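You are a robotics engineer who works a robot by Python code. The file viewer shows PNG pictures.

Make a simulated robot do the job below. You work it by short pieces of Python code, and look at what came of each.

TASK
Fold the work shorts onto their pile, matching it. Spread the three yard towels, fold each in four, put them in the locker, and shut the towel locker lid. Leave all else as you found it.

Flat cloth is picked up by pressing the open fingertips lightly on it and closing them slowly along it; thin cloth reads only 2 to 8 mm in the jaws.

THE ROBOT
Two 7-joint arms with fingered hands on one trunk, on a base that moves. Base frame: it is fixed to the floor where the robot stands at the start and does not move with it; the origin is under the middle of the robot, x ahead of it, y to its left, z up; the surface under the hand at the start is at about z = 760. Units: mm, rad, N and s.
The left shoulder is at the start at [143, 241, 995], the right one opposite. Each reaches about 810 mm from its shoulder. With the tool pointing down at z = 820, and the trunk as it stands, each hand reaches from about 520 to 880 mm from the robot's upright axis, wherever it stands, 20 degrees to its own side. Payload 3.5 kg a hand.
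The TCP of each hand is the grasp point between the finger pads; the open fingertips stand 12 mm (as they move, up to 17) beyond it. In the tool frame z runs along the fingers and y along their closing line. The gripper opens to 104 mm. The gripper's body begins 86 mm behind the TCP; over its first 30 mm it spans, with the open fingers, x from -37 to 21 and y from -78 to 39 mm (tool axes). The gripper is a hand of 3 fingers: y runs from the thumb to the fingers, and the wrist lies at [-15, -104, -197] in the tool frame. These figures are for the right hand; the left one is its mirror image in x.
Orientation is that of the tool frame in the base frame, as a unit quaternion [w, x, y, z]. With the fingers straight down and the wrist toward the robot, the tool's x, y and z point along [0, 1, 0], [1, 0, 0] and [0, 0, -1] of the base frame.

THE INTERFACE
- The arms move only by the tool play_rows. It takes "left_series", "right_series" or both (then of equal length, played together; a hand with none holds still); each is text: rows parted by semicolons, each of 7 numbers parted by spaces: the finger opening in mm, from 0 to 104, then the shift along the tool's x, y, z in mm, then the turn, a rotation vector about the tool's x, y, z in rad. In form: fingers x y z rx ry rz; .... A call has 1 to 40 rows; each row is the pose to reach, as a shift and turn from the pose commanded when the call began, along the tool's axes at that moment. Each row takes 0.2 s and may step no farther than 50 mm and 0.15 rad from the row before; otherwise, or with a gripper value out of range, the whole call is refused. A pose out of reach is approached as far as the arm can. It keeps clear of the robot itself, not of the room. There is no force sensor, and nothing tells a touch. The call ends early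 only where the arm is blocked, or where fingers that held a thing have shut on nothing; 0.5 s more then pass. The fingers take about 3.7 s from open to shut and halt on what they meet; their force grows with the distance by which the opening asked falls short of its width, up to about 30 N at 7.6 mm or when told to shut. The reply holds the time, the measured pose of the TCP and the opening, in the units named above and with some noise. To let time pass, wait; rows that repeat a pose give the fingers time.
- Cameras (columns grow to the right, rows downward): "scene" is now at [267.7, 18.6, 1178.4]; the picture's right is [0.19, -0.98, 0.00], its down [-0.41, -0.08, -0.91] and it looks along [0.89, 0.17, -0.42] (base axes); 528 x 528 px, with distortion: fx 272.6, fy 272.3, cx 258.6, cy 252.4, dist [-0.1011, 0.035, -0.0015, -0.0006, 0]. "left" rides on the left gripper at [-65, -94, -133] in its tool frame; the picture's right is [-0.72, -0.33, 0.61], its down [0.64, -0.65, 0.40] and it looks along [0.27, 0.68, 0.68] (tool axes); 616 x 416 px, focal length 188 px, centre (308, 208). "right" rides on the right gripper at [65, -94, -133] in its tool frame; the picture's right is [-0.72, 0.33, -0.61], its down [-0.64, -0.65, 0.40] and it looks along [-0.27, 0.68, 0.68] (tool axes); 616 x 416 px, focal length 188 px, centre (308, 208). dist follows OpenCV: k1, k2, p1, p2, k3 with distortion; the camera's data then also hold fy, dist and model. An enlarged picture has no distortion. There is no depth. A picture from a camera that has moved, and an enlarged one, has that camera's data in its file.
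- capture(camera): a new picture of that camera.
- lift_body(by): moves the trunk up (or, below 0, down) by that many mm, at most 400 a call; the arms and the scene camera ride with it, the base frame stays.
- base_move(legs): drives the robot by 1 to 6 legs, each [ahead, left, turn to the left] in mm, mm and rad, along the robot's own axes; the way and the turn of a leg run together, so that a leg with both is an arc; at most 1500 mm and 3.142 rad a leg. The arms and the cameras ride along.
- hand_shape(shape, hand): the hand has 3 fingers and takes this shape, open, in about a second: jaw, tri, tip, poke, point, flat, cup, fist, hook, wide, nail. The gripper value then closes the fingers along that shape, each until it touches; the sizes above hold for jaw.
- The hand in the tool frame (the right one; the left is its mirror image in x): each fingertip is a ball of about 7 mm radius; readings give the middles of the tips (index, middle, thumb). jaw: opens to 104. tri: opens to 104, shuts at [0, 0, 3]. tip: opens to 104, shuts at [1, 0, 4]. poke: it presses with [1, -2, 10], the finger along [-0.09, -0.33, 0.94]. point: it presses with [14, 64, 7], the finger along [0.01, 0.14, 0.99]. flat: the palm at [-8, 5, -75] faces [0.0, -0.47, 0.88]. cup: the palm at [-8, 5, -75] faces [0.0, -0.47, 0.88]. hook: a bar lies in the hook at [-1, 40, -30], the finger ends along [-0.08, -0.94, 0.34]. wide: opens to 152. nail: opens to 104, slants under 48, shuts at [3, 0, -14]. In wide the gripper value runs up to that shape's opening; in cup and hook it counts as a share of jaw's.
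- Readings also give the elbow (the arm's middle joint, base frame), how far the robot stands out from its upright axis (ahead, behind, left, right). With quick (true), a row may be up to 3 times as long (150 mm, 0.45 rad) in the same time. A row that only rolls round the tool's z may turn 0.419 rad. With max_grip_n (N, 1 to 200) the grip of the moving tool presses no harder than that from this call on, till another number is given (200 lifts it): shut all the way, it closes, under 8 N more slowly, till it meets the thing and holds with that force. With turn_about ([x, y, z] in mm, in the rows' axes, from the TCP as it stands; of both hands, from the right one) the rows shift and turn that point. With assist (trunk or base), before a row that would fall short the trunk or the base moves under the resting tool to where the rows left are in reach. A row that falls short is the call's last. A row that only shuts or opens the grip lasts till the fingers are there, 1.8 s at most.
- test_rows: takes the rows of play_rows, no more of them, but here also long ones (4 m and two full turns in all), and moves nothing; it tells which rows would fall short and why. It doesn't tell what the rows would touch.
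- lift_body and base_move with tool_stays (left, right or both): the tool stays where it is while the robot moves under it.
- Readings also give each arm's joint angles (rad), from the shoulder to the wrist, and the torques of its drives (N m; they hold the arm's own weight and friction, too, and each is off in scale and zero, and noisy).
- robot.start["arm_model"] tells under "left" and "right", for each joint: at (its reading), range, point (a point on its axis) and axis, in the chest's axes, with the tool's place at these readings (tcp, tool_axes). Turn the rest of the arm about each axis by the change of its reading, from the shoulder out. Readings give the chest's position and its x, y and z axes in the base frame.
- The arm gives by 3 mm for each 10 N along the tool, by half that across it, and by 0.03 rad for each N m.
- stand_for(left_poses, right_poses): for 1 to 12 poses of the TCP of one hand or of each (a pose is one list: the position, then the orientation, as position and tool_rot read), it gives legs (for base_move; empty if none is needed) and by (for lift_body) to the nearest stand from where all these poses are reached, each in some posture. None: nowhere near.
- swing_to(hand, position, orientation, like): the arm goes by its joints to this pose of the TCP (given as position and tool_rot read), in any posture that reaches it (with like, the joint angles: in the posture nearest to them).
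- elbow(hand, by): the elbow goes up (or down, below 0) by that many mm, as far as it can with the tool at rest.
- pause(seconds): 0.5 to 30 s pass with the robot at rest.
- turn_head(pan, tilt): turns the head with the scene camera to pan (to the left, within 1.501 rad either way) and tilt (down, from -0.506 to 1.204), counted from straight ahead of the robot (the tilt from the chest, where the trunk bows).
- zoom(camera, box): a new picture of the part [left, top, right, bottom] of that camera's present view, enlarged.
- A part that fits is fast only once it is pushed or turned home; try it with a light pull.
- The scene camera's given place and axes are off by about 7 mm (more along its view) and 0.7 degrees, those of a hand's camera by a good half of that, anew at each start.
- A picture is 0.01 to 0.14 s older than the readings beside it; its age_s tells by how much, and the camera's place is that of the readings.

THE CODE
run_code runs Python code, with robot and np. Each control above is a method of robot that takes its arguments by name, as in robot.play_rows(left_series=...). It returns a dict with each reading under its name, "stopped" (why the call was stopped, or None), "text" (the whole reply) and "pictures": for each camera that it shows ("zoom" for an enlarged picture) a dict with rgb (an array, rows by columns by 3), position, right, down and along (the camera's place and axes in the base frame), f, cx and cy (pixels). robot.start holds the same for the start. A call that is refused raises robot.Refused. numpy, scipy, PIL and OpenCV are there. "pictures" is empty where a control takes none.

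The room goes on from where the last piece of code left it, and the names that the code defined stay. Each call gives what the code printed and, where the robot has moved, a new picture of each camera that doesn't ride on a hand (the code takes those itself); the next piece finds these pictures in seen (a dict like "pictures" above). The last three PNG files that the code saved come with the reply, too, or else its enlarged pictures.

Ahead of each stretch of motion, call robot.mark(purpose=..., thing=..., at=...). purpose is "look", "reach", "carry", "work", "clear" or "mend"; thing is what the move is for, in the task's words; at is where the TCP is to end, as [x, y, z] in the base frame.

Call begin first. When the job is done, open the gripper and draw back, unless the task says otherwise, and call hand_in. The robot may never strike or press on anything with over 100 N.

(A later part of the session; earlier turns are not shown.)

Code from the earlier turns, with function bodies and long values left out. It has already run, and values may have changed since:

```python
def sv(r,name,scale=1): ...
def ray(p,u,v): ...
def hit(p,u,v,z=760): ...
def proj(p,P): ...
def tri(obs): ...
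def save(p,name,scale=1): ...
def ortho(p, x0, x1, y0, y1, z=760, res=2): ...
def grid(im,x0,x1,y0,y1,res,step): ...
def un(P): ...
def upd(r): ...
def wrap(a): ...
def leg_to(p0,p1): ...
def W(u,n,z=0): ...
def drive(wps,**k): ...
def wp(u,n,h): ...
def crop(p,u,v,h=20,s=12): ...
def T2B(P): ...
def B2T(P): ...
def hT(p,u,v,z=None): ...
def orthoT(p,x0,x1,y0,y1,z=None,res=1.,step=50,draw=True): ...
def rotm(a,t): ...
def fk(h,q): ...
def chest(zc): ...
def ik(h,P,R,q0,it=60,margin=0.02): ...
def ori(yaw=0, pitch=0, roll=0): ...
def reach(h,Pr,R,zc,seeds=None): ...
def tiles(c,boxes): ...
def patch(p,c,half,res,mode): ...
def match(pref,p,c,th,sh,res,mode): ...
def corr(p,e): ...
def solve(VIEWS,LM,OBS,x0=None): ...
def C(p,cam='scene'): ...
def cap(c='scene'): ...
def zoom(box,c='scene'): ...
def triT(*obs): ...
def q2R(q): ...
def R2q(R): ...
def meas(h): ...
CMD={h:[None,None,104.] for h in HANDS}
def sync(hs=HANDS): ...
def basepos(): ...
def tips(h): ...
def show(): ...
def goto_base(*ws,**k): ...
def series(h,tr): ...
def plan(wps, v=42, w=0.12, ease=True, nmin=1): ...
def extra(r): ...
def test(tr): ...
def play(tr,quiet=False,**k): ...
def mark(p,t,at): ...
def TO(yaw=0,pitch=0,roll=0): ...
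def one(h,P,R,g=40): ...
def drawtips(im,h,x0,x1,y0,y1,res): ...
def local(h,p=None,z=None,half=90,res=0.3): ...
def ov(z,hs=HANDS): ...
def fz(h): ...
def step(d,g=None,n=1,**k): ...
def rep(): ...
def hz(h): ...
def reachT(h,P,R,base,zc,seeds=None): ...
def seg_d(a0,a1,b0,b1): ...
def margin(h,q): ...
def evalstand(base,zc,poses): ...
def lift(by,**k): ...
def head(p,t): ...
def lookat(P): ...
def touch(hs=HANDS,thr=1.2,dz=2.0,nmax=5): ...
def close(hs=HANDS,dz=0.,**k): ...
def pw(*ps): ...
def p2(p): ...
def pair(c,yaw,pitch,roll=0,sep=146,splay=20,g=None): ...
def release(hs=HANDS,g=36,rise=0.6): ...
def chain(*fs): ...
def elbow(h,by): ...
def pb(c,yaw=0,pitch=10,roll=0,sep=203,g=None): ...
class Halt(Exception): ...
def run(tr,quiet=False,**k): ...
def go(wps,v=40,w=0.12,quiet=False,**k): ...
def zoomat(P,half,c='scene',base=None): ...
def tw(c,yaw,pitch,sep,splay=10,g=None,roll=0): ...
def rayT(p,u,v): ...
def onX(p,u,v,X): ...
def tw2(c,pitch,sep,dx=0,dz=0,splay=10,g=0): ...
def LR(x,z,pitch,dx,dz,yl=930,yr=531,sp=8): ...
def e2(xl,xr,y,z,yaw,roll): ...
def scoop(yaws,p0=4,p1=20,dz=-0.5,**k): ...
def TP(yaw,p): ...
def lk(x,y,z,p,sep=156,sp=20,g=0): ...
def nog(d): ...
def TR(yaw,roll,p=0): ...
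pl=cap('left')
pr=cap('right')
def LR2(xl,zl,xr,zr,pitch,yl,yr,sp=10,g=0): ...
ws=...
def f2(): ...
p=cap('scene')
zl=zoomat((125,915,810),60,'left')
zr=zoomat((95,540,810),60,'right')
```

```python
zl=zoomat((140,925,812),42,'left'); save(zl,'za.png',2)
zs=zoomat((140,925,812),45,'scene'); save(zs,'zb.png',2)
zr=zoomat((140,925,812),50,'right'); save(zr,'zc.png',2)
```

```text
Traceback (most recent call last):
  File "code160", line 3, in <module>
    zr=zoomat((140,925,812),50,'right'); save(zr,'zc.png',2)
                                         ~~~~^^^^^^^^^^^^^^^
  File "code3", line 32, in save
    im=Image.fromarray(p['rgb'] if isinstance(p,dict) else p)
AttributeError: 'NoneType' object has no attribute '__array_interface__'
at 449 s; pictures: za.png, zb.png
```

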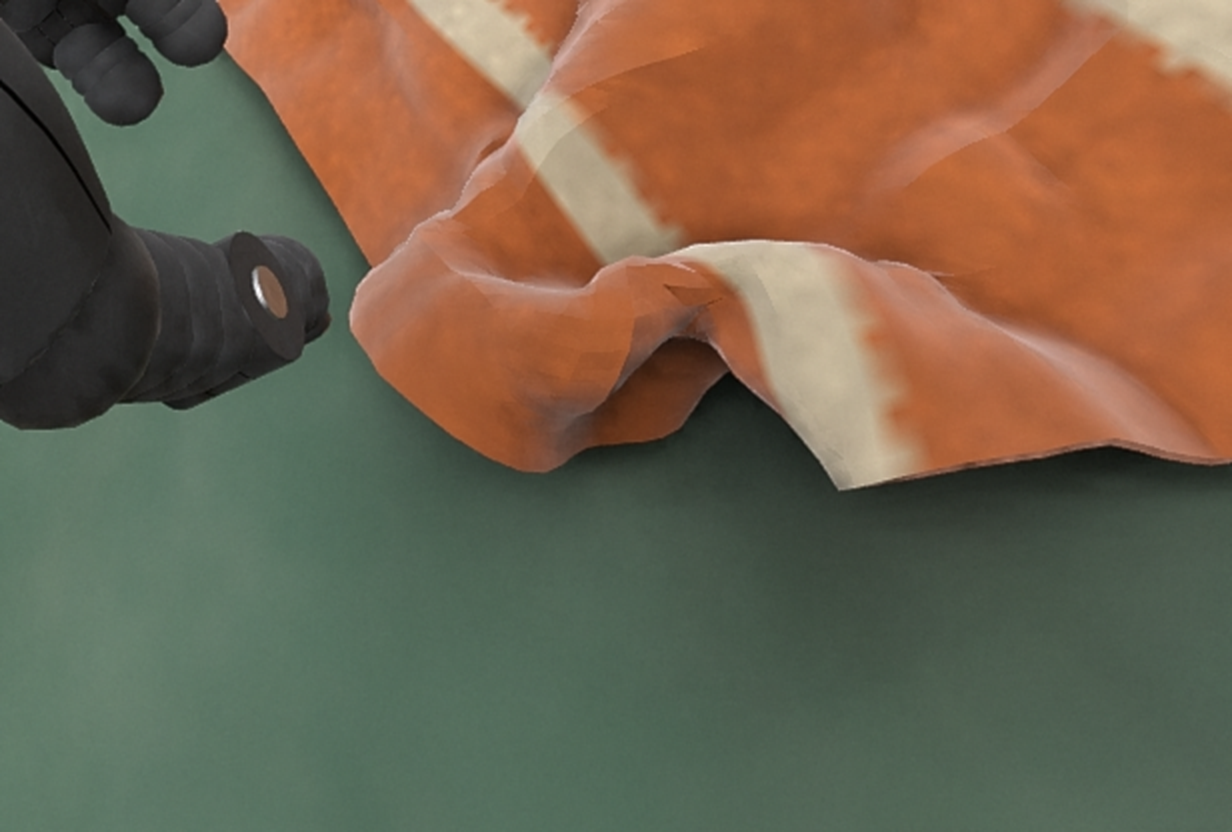

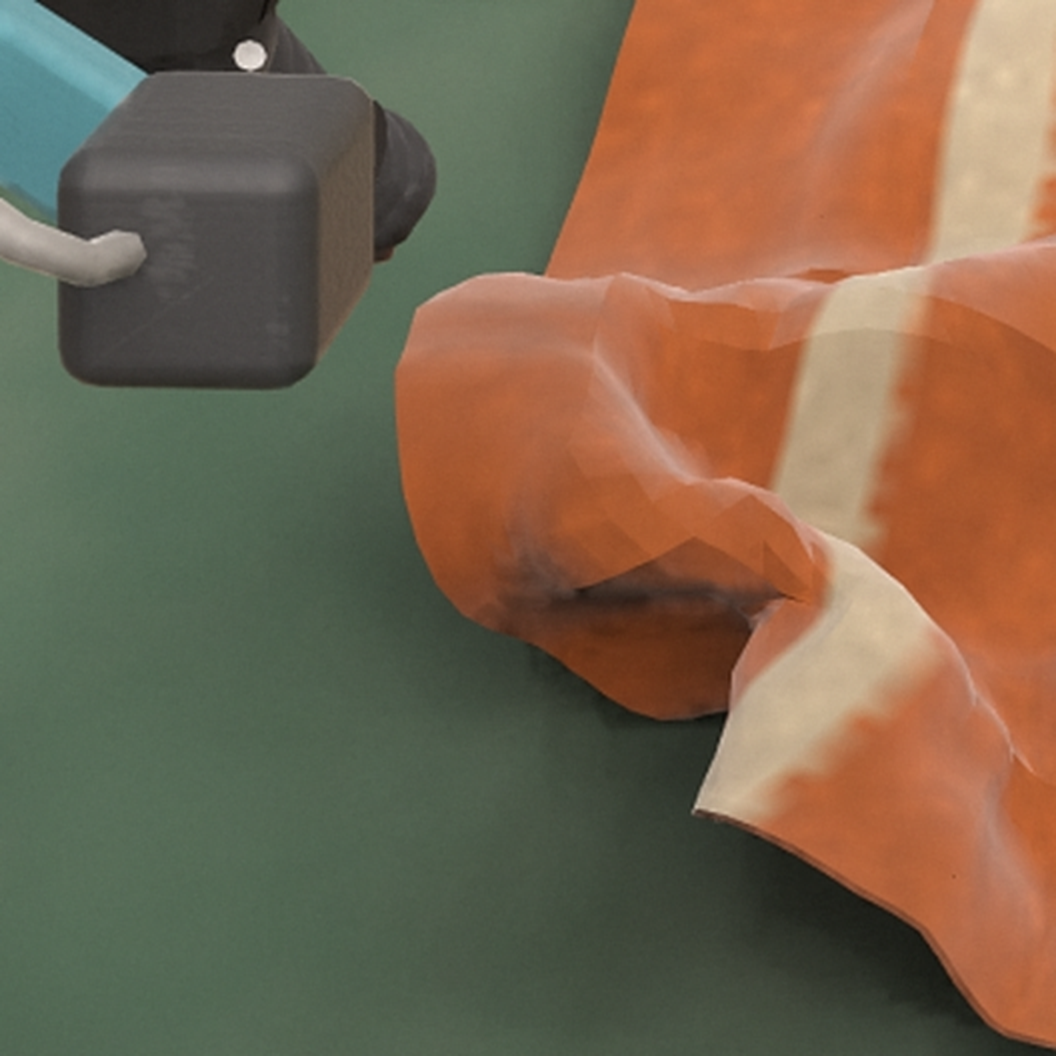

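```python
print(hT(zs,650/2,665/2,802), hT(zl,640/2,410/2,802), triT((zs,697,810),(zl,840,490)), triT((zs,650,718),(zl,668,437)))
```

```text
[133.195 918.306 802.   ] [134.697 920.212 802.   ] (array([104.3, 904.3, 816. ]), array([-0.2,  0.1,  0. , -0.2])) (array([134. , 921.4, 789.9]), array([-1. ,  0.6,  0.1, -0.8]))
at 449 s; pictures: none, as the robot has not moved
```

```python
mark('mend','orange yard towel: spread the curled corner',(105,932,814))
RL=TP(-25,14)
a={'left':[((158,922,872),TP(-20,12),30),((151,912,850),RL,30),((151,912,814),RL,30)],'right':[((205,680,890),TP(20,4),30),((250,785,850),TP(25,0),30),((250,785,810),TP(25,0),30)]}
go(a,v=45,quiet=True); rep(); print(tips('left').round(1))
z0=hz('left')
go({'left':[((128,922,814),RL,30),((102,934,814),RL,30),((98,937,840),RL,30),((125,965,880),TP(-20,10),30)]},v=18,quiet=True); rep()
zs=zoomat((130,920,812),70,'scene'); save(zs,'zb.png',1.5)
p=cap('scene'); save(orthoT(p,0,480,440,1020,z=803,res=0.6),'o.png')
zl=zoomat((120,920,812),60,'left'); save(np.hstack([z0['rgb'],zl['rgb']]),'h0.png',1.3)
```

```text
l cmd 814.0 z 817.5 err [-0.4 -0.6  3.5] g 29.4 tq [ 6.8  0.  -0.1] | r cmd 810.0 z 812.1 err [-0.3 -0.4  2.1] g 32.4 tq [11.5  2.4  0.2]
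[[168.7 896.9 818.5]
 [176.  911.8 819.1]
 [132.  920.5 809.6]]
l cmd 880.0 z 879.3 err [ 0.   0.3 -0.7] g 28.8 tq [8.1 0.4 0.4] | r cmd 810.0 z 812.1 err [0.4 0.7 2.1] g 22.2 tq [10.7  2.1 -0.1]
at 454 s; pictures: scene, zb.png, o.png, h0.png
```

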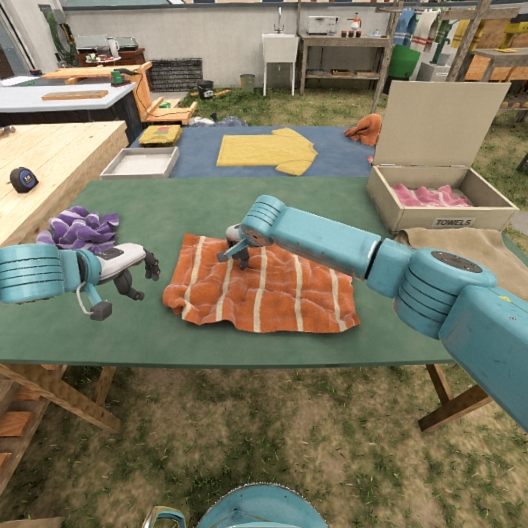

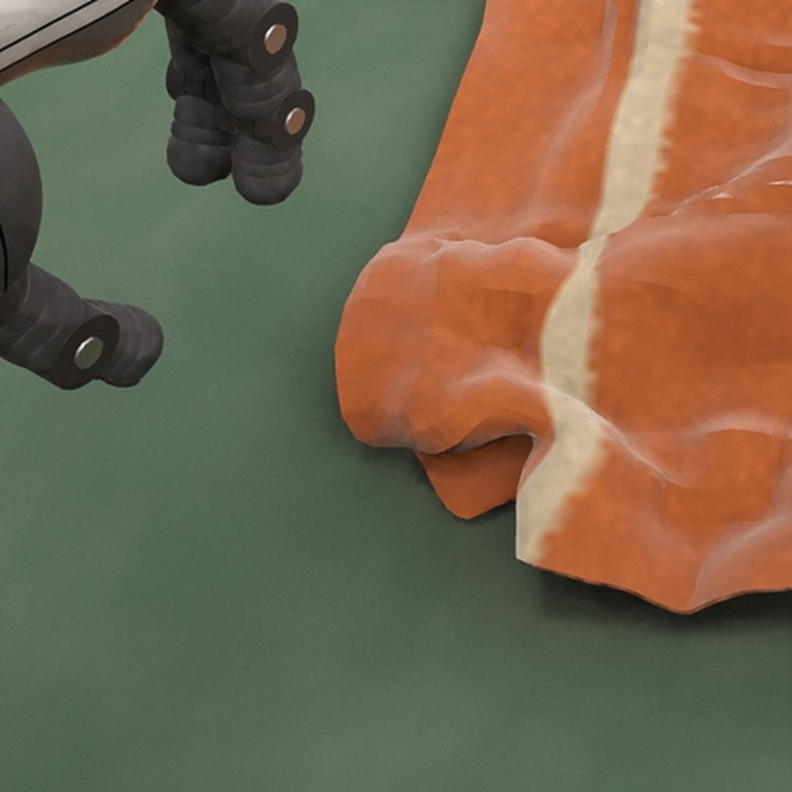

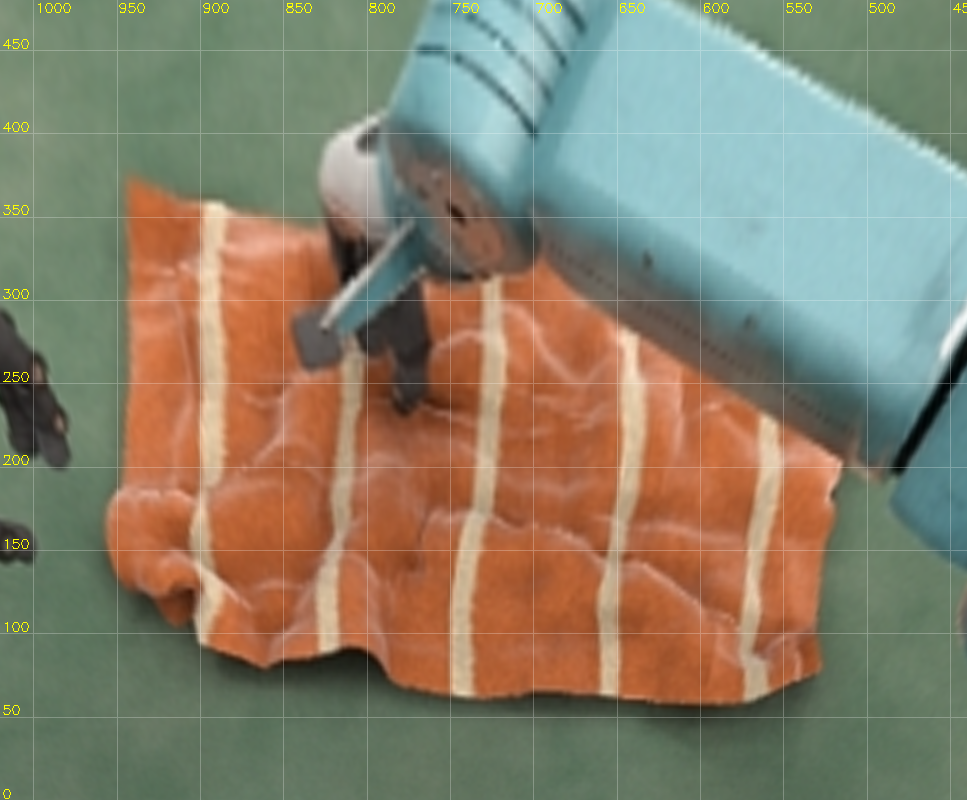

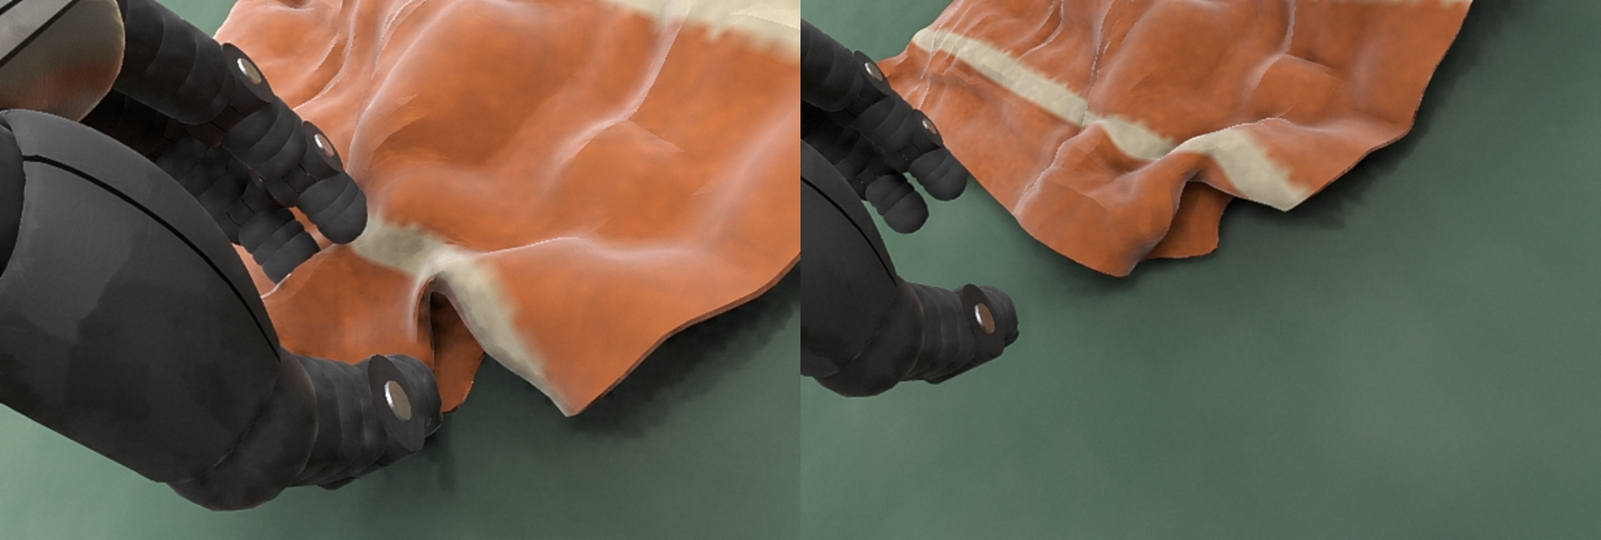

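```python
print(hT(zs,475/1.5,490/1.5,802), hT(zl,(1195-801)/1.3,230/1.3,802))
RL=TP(-25,16)
th=np.array([113,915.]); off=np.array([18.5,-8.7])
P0=th+off
go({'left':[((*(P0+[-3,4]),845),RL,30),((*P0,814.3),RL,30)]},v=30,quiet=True); rep(); print(tips('left').round(1))
z0=hz('left')
go({'left':[((*(P0+[-20,22]),814.3),RL,30),((*(P0+[-40,48]),814.3),RL,30)]},v=16,quiet=True); rep()
z1=hz('left')
save(np.hstack([z0['rgb'],z1['rgb']]),'h0.png',1.3)
p=cap('scene'); save(orthoT(p,0,480,440,1020,z=803,res=0.6),'o.png')
```

```text
[111.864 912.878 802.   ] [115.205 913.305 802.   ]
l cmd 814.3 z 817.8 err [-0.6 -0.7  3.5] g 28.8 tq [ 6.2 -0.1 -0.1] | r cmd 810.0 z 812.2 err [-0.2  0.3  2.2] g 22.2 tq [11.4  2.3 -0. ]
[[148.9 891.1 819.6]
 [156.2 906.  820.1]
 [113.7 913.7 809.8]]
l cmd 814.3 z 818.3 err [ 0.9 -3.   4. ] g 28.5 tq [ 3.  -0.2 -0.6] | r cmd 810.0 z 812.3 err [-0.   0.4  2.3] g 22.2 tq [11.   2.1 -0. ]
at 457 s; pictures: scene, h0.png, o.png
```

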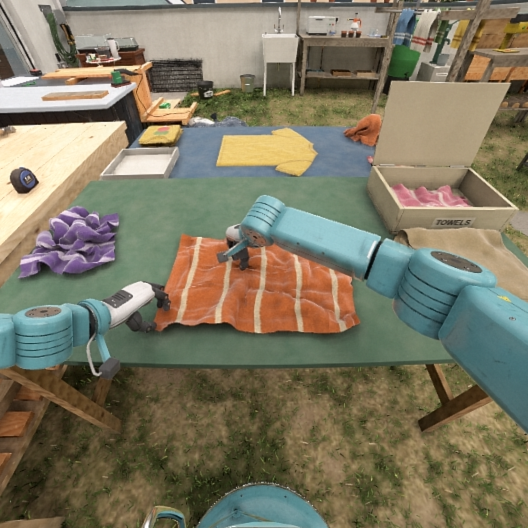

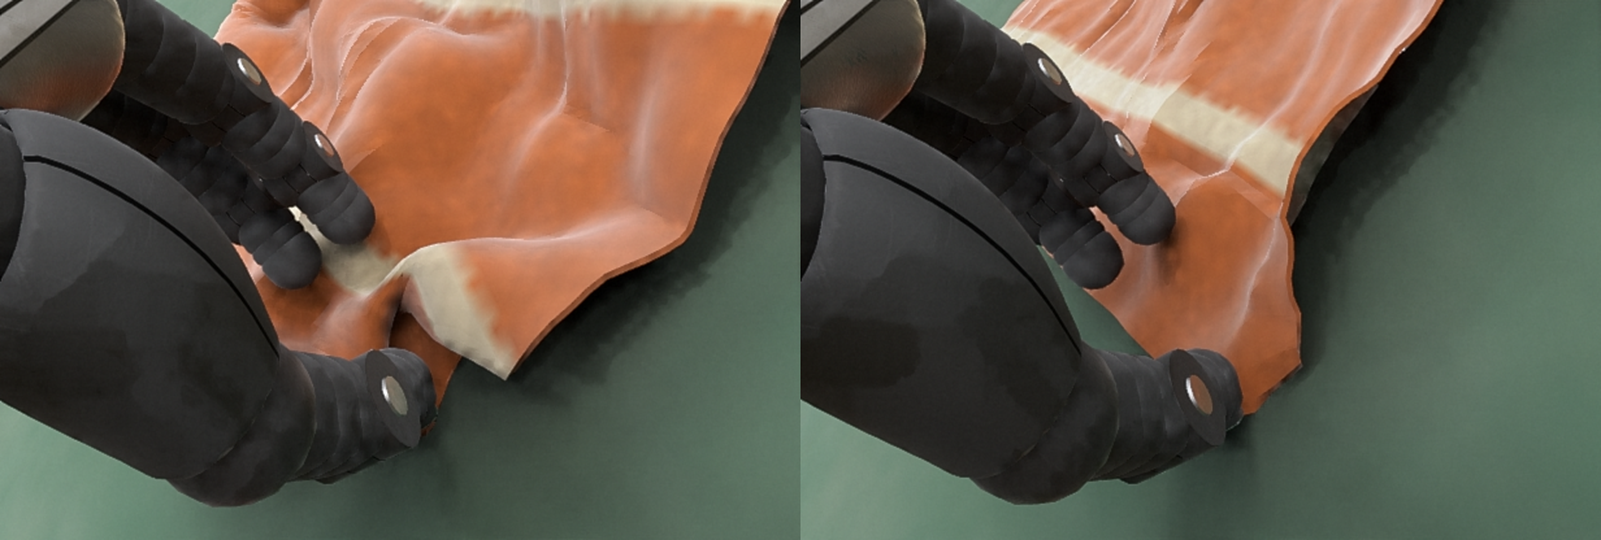

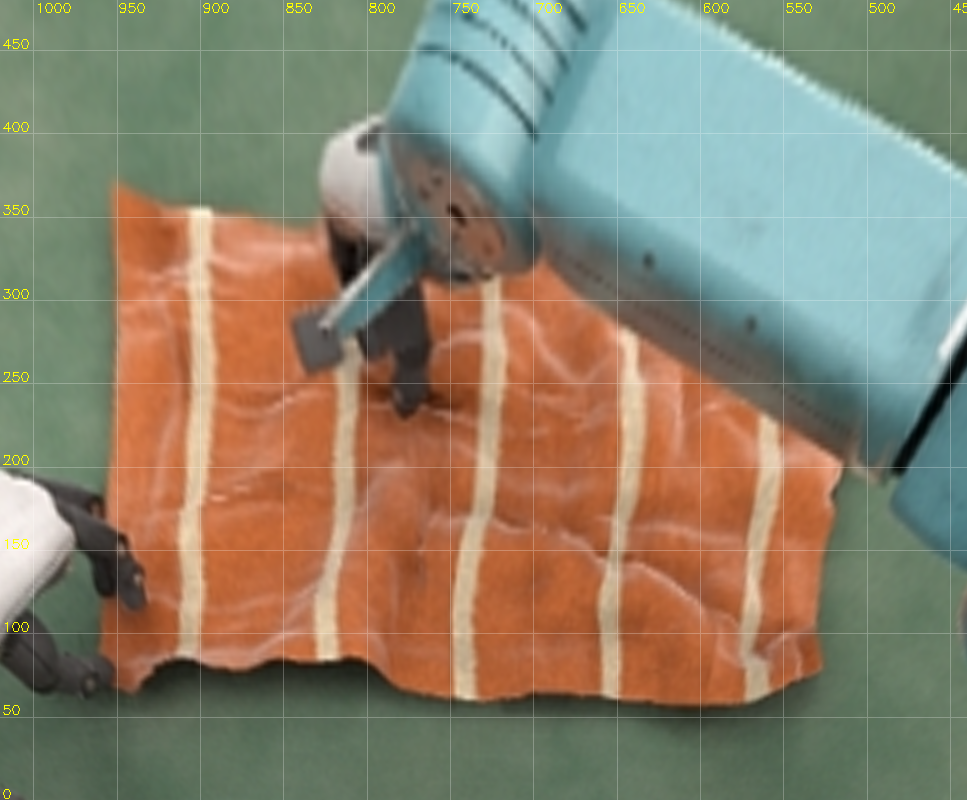

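```python
mark('reach','orange yard towel',(315,730,850))
go({'left':[((90,954,842),None,30),((200,945,880),TP(-14,6),34),((325,928,856),TP(-5,0),34)],'right':[((250,785,842),None,30),((275,660,875),TP(14,0),34),((298,535,856),TP(5,0),34)]},v=45)
p=cap('scene'); save(orthoT(p,0,480,440,1020,z=803,res=0.6),'o.png')
a=local('left'); b=local('right'); save(np.hstack([a,b]),'loc.png')
```

```text
left [324.8 928.2 856.1] err [-0.2  0.2  0.1] rot [-0.3  0.2  0. ] grip 31.8 tipz [851.6 851.9 853.2] elb [ -12. 1086. 1131.] q [ 1.74  0.46 -1.89  1.09  1.26 -0.75  0.78]
right [298.1 535.5 855.6] err [ 0.1  0.5 -0.4] rot [-0.3  0.1  0.1] grip 33.0 tipz [851.5 851.9 852.7] elb [ -42.  363. 1059.] q [ 1.4   0.54 -1.27  1.25  0.87 -1.05  0.67]
base [-383.2  735.9   -0.6] chest 1148.0 t 459.9
at 460 s; pictures: scene, o.png, loc.png
```

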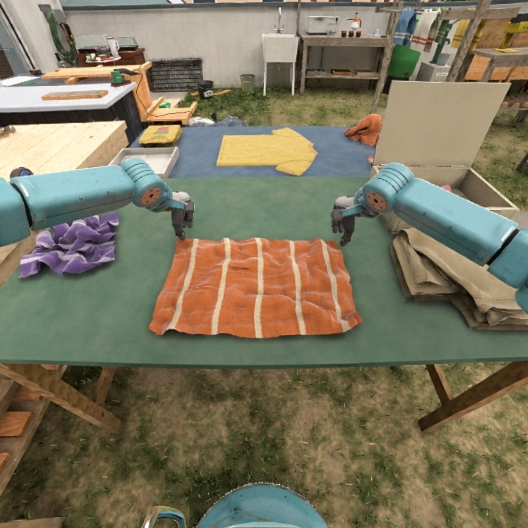

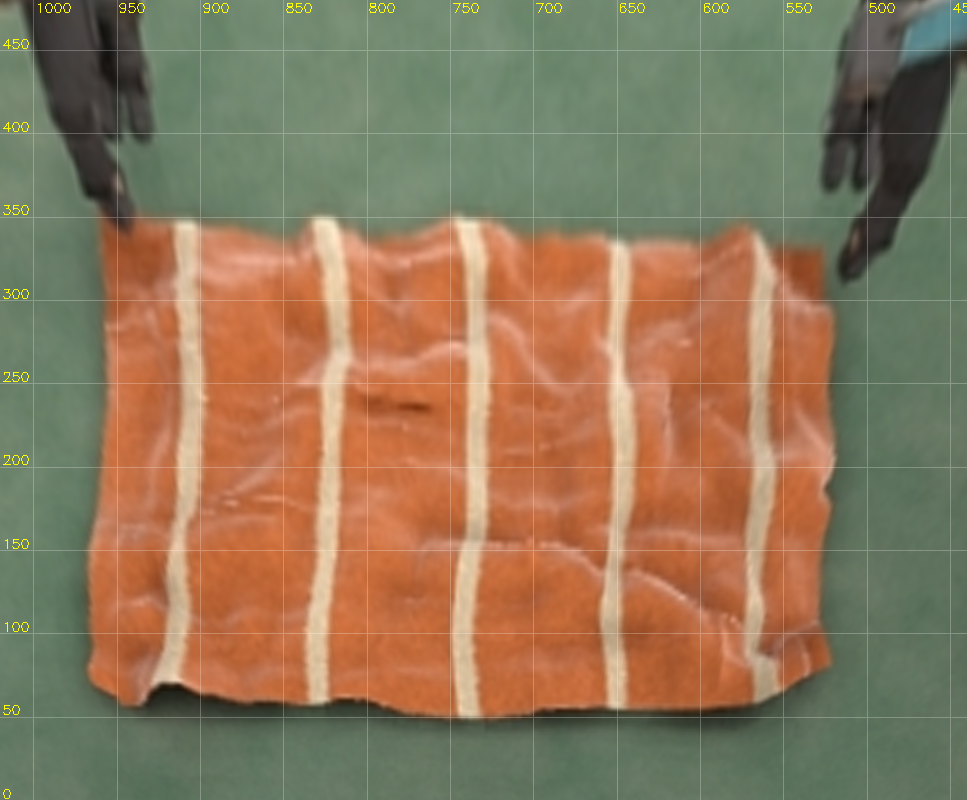

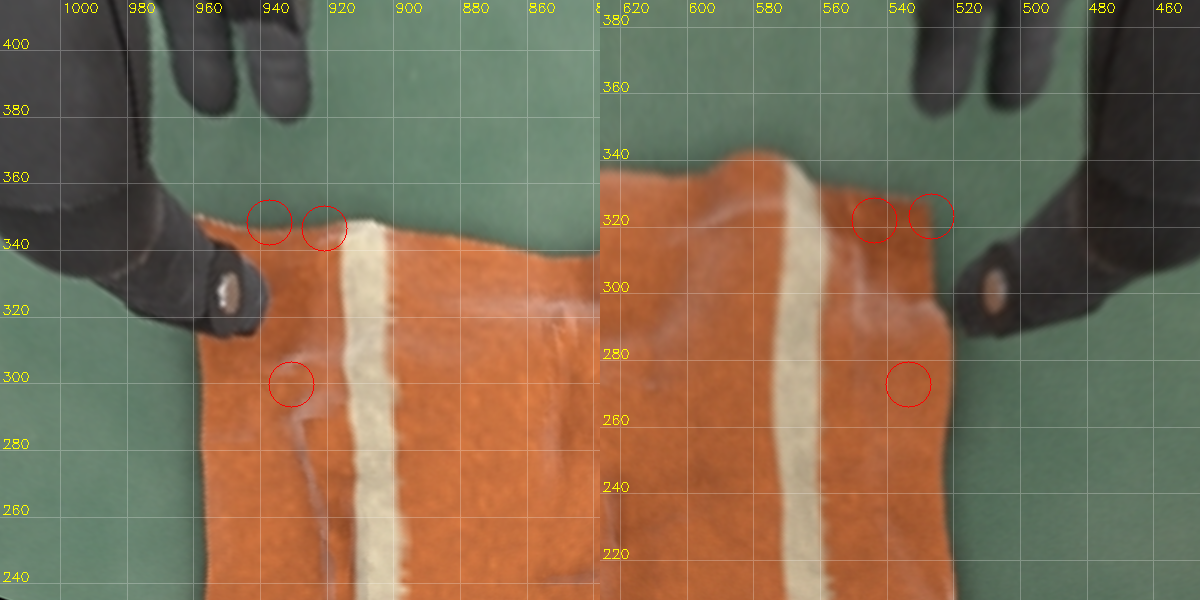

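```python
mark('reach','orange yard towel',(305,740,809.5))
go({'left':[((313,935,832),TP(-3,0),34),((312,936,809.3),TP(-3,0),34)],'right':[((298,546,832),TP(3,0),34),((298,547,809.3),TP(3,0),34)]},v=25,quiet=True); rep()
close(); print(tips('left').round(1),tips('right').round(1))
zl=hz('left'); zr=hz('right'); save(np.hstack([zl['rgb'],zr['rgb']]),'h0.png',1.3)
```

```text
l cmd 809.3 z 812.8 err [0.4 0.3 3.5] g 32.4 tq [11.4 -0.1  0.1] | r cmd 809.3 z 812.7 err [-0.   0.5  3.4] g 33.6 tq [10.8  2.2  0. ]
left [311.8 936.3 812.4] err [-0.2  0.3  3.1] rot [-0.4 -0.1 -0.2] grip 4.2 tipz [809.  809.1 811.7] elb [ -15. 1091. 1113.] q [ 1.68  0.48 -1.95  1.13  1.15 -0.69  0.93]
right [297.8 547.  811.8] err [-0.2 -0.   2.5] rot [-0.1 -0.3 -0.1] grip 4.8 tipz [808.5 811.  812.4] elb [ -42.  379. 1037.] q [ 1.33  0.48 -1.29  1.19  0.78 -0.99  0.74]
base [-383.2  735.9   -0.6] chest 1146.9 t 463.5
[[320.4 929.2 809. ]
 [319.8 946.4 809.1]
 [306.9 935.  811.7]] [[306.5 555.  808.5]
 [302.6 536.1 811. ]
 [295.6 550.1 812.4]]
at 464 s; pictures: scene, h0.png
```

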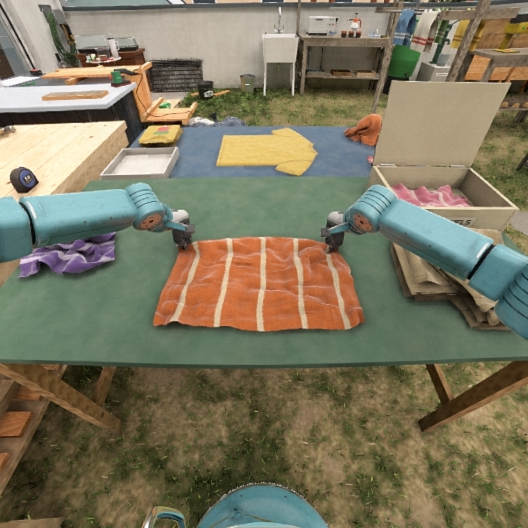

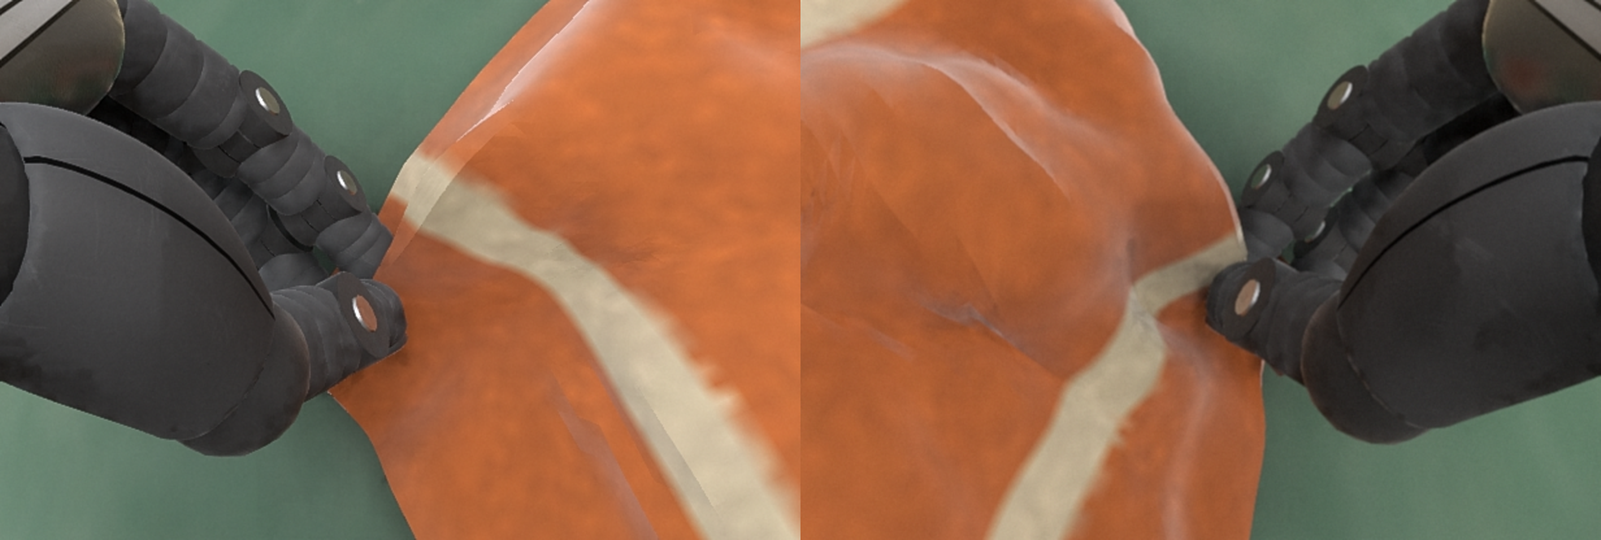

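```python
mark('work','orange yard towel: first fold',(250,728,1082))
ws=[LR2(290,870,282,870,6,934,542,5),LR2(245,975,243,975,16,928,534,8),LR2(255,1084,255,1084,25,925,531,8)]
go(pw(*ws),v=40)
p=cap('scene'); save(p,'s.png',2)
pl=cap('left'); pr=cap('right')
save(pl,'l.png',2); save(pr,'r.png',2)
```

```text
left [ 255.5  925.9 1084.8] err [0.5 0.9 0.8] rot [-0.  -0.1  0.1] grip 0.0 tipz [1084.7 1084.5 1081.2] elb [ -85. 1182. 1224.] q [ 2.15  0.84 -1.83  1.91  0.83 -1.    1.22]
right [ 255.2  531.6 1084.2] err [0.2 0.6 0.2] rot [-0.2  0.4 -0.2] grip 2.4 tipz [1083.6 1084.5 1084.3] elb [ -77.  293. 1127.] q [ 1.62  0.82 -1.14  1.88  0.74 -1.24  0.87]
base [-383.2  735.9   -0.6] chest 1147.6 t 466.2
at 467 s; pictures: scene, s.png, l.png, r.png
```

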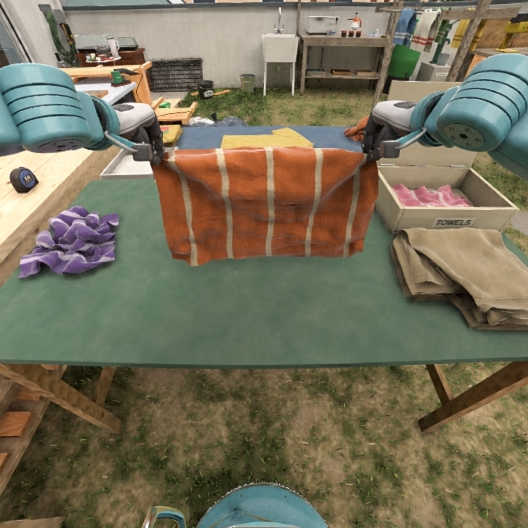

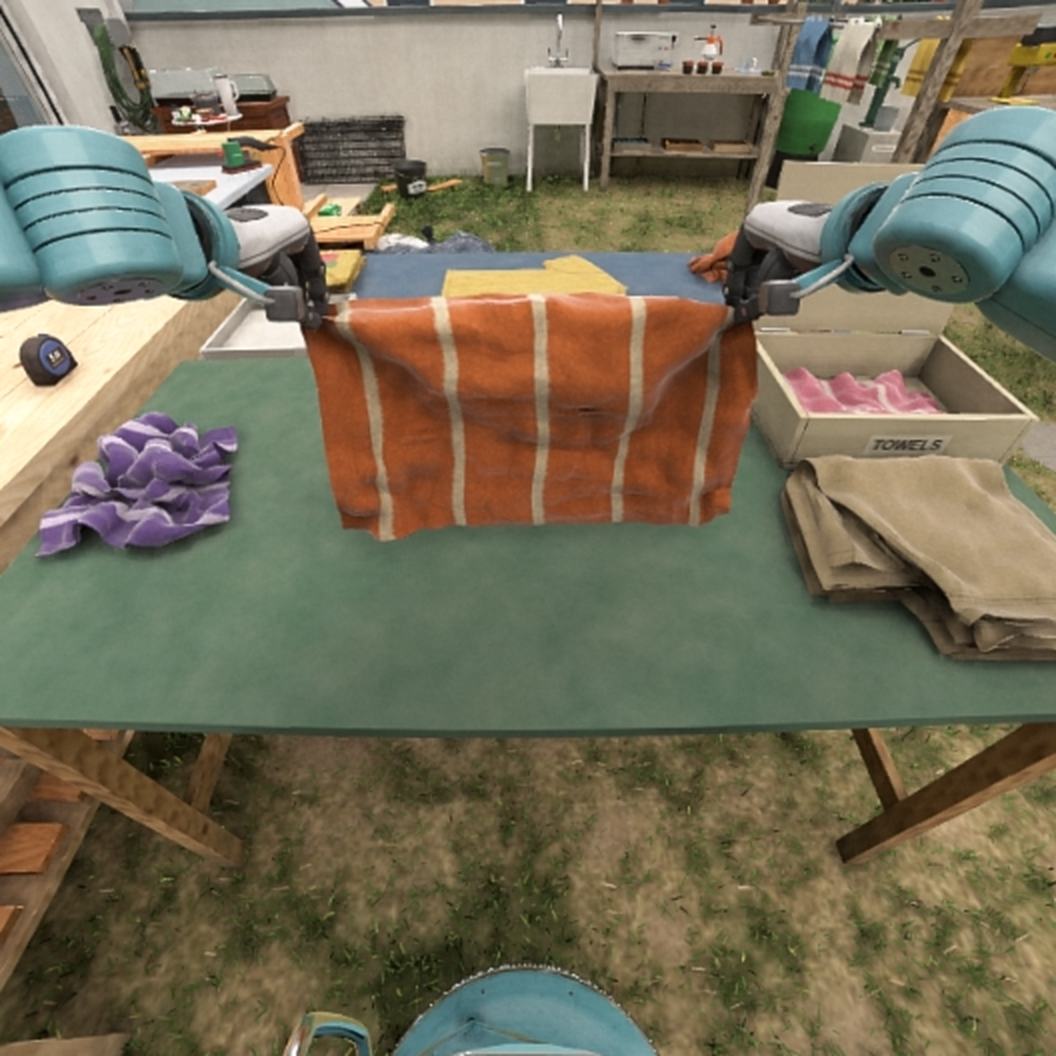

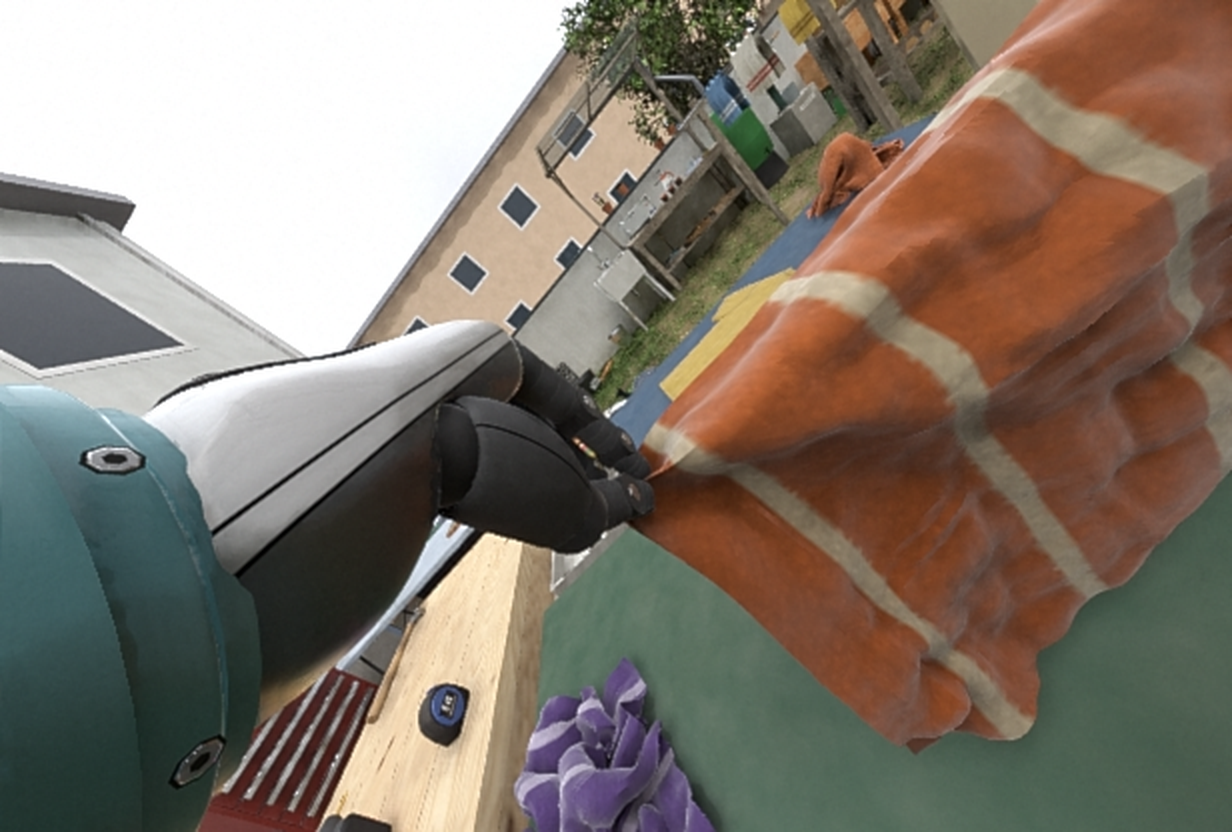

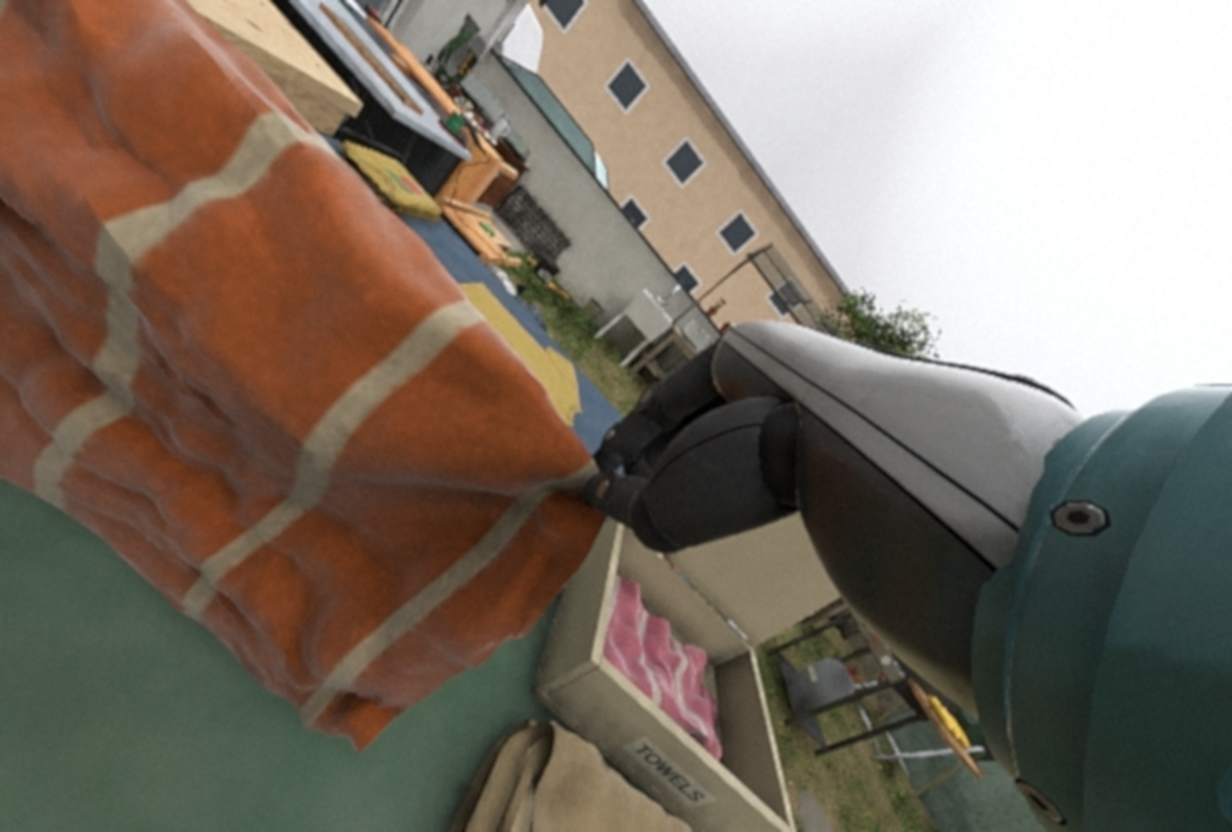

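```python
print(triT((p,539,524),(pl,1228,465),(pr,55,505)), triT((p,616,522),(pr,195,612)), triT((p,461,526),(pl,1095,595)))
print(triT((p,694,525),(pr,308,720)), triT((p,728,512),(pr,360,750)), triT((p,343,528),(pl,915,753)),triT((p,387,540),(pl,1015,738)))
```

```text
(array([247.8, 711.3, 828.9]), array([-0.1, -4.8,  6. ,  8.1, -0.2,  5.6])) (array([250.7, 620.4, 816. ]), array([-1.9, -1.5, -0.5,  5.1])) (array([249.4, 803.1, 812.4]), array([ 1.4, -1.2,  0.5,  4.1]))
(array([243.3, 522.9, 813.1]), array([-1.5, -0.6,  0.8,  3.1])) (array([233.9, 490.8, 844.2]), array([-1.6, -0.4,  1.3,  2.9])) (array([240. , 946.6, 818.2]), array([ 1.4, -0.4, -1.1,  2.8])) (array([224.9, 893.7, 811.6]), array([ 0.4, -0.2, -0.2,  0.9]))
at 467 s; pictures: none, as the robot has not moved
```

```python
def LL(x,z,p,yl=925,yr=531,sp=8): return LR2(x,z,x,z,p,yl,yr,sp)
w1=[LL(230,1056,22),LL(163,987,15),LL(93,920,7)]
w2=[LL(126,920,5),LL(168,898,3,sp=6),LL(202,858,1,sp=5),LL(216,820,0,sp=4)]
tr=chain(lambda:plan(pw(*w1),v=30),lambda:plan(pw(*w2),v=26))
run(tr)
p=cap('scene'); 
save(orthoT(p,0,400,440,1020,z=806,res=0.6),'o.png')
save(zoomat((180,728,810),230),'z.png',2)
```

```text
left [215.8 925.  820.2] err [-0.2  0.   0.2] rot [-0.3 -0.2 -0.3] grip 0.0 tipz [815.8 817.8 818.2] elb [ -46. 1150. 1130.] q [ 1.74  0.7  -1.98  1.7   0.82 -0.87  1.33]
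right [215.9 531.5 820.5] err [-0.1  0.5  0.5] rot [-0.1  0.2  0.2] grip 0.0 tipz [816.8 818.7 819.5] elb [ -84.  311. 1039.] q [ 1.27  0.74 -1.32  1.67  0.71 -1.11  0.94]
base [-383.2  735.9   -0.6] chest 1147.3 t 472.6
at 473 s; pictures: scene, o.png, z.png
```

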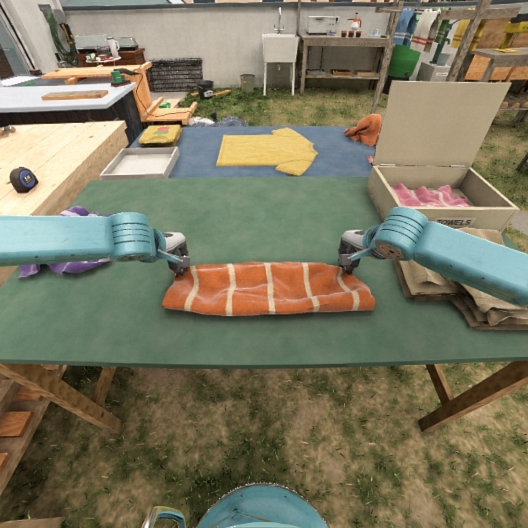

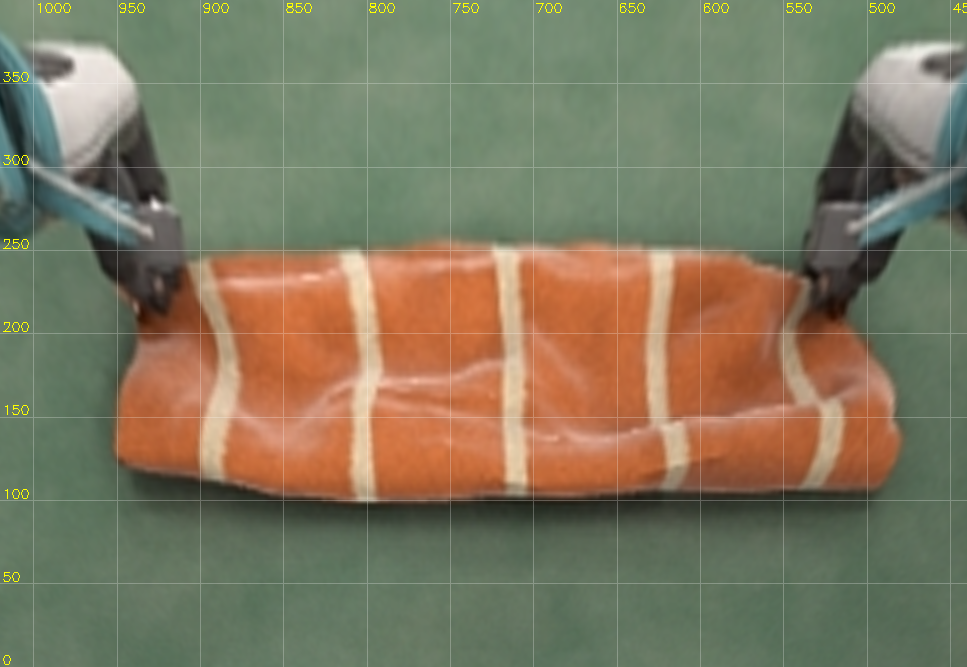

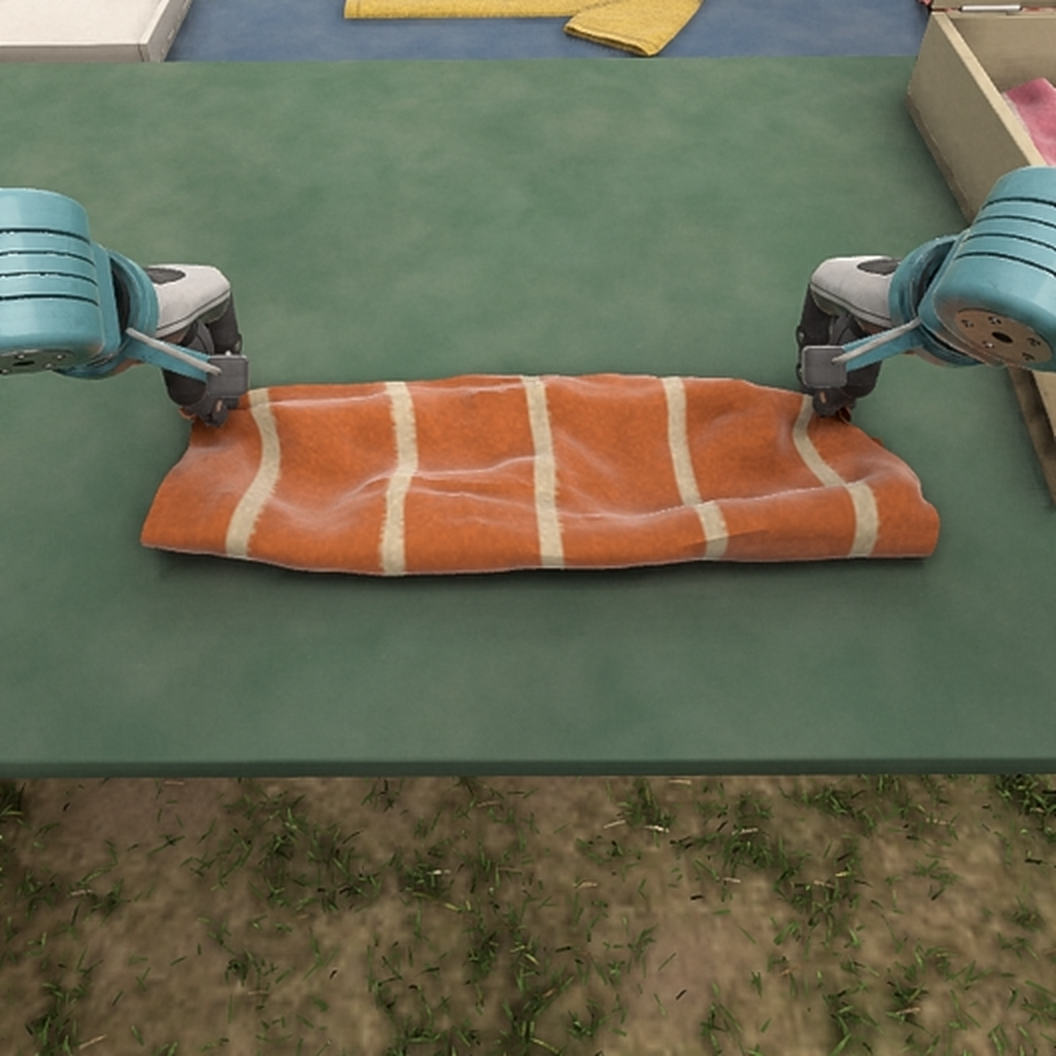

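```python
def unpinch(d,g=34,z=811.5,**k):
    n=int(np.ceil(g/5.6)); tr={}
    for h,dx in d.items():
        P,R,_=CMD[h]; P0=np.array([P[0],P[1],z])
        tr[h]=[(P0,R,0)]+[(P0+np.array(dx,float)*(i+1)/n,R,g*(i+1)/n) for i in range(n)]
    return tr
mark('clear','orange yard towel',(230,728,870))
d=np.array([-383.2+325,735.9-775,0])
def f2():
    return plan({'left':[((232,925,846),None,34),((185,915,885),TO(-38),34),(np.array([150,915,872])+d,TO(-76),34)],
                 'right':[((227,531,846),None,34),((235,610,895),TO(38),34),(np.array([230,880,872])+d,TO(76),34)]},v=45,w=0.14)
tr=chain(lambda:unpinch({'left':(15,0,0),'right':(11,0,0)}),f2)
run(tr,quiet=True)
mark('reach','orange yard towel',(190,900,872))
goto_base((-325,775,0)); show()
p=cap('scene'); 
save(orthoT(p,0,400,440,1020,z=806,res=0.6),'o.png')
a=local('left',z=806); b=local('right',z=806); save(np.hstack([a,b]),'loc.png')
a=zoomat((190,930,808),75,'left'); b=zoomat((225,920,808),60,'right'); save(np.hstack([a['rgb'],b['rgb']]),'h0.png',1.3)
```

```text
[[57.96 39.45  0.01]]
[1691.5, 677.1, -2.018] want [1687.133  682.987   -2.012]
left [149.9 921.4 871.6] err [0. 0. 0.] rot [0. 0. 0.] grip 35.1 tipz [868.2 867.4 869.5] elb [ -28. 1236. 1152.] q [ 1.83  0.89 -1.93  1.91  1.81 -0.67 -0.47]
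right [230.6 886.4 871.1] err [0. 0. 0.] rot [0. 0. 0.] grip 33.6 tipz [867.4 866.9 868. ] elb [  52.  558. 1061.] q [ 1.44  0.02 -1.32  1.09  1.41 -1.03 -0.37]
base [-321.5  781.5   -0.3] chest 1148.3 t 478.6
at 479 s; pictures: scene, o.png, loc.png, h0.png
```

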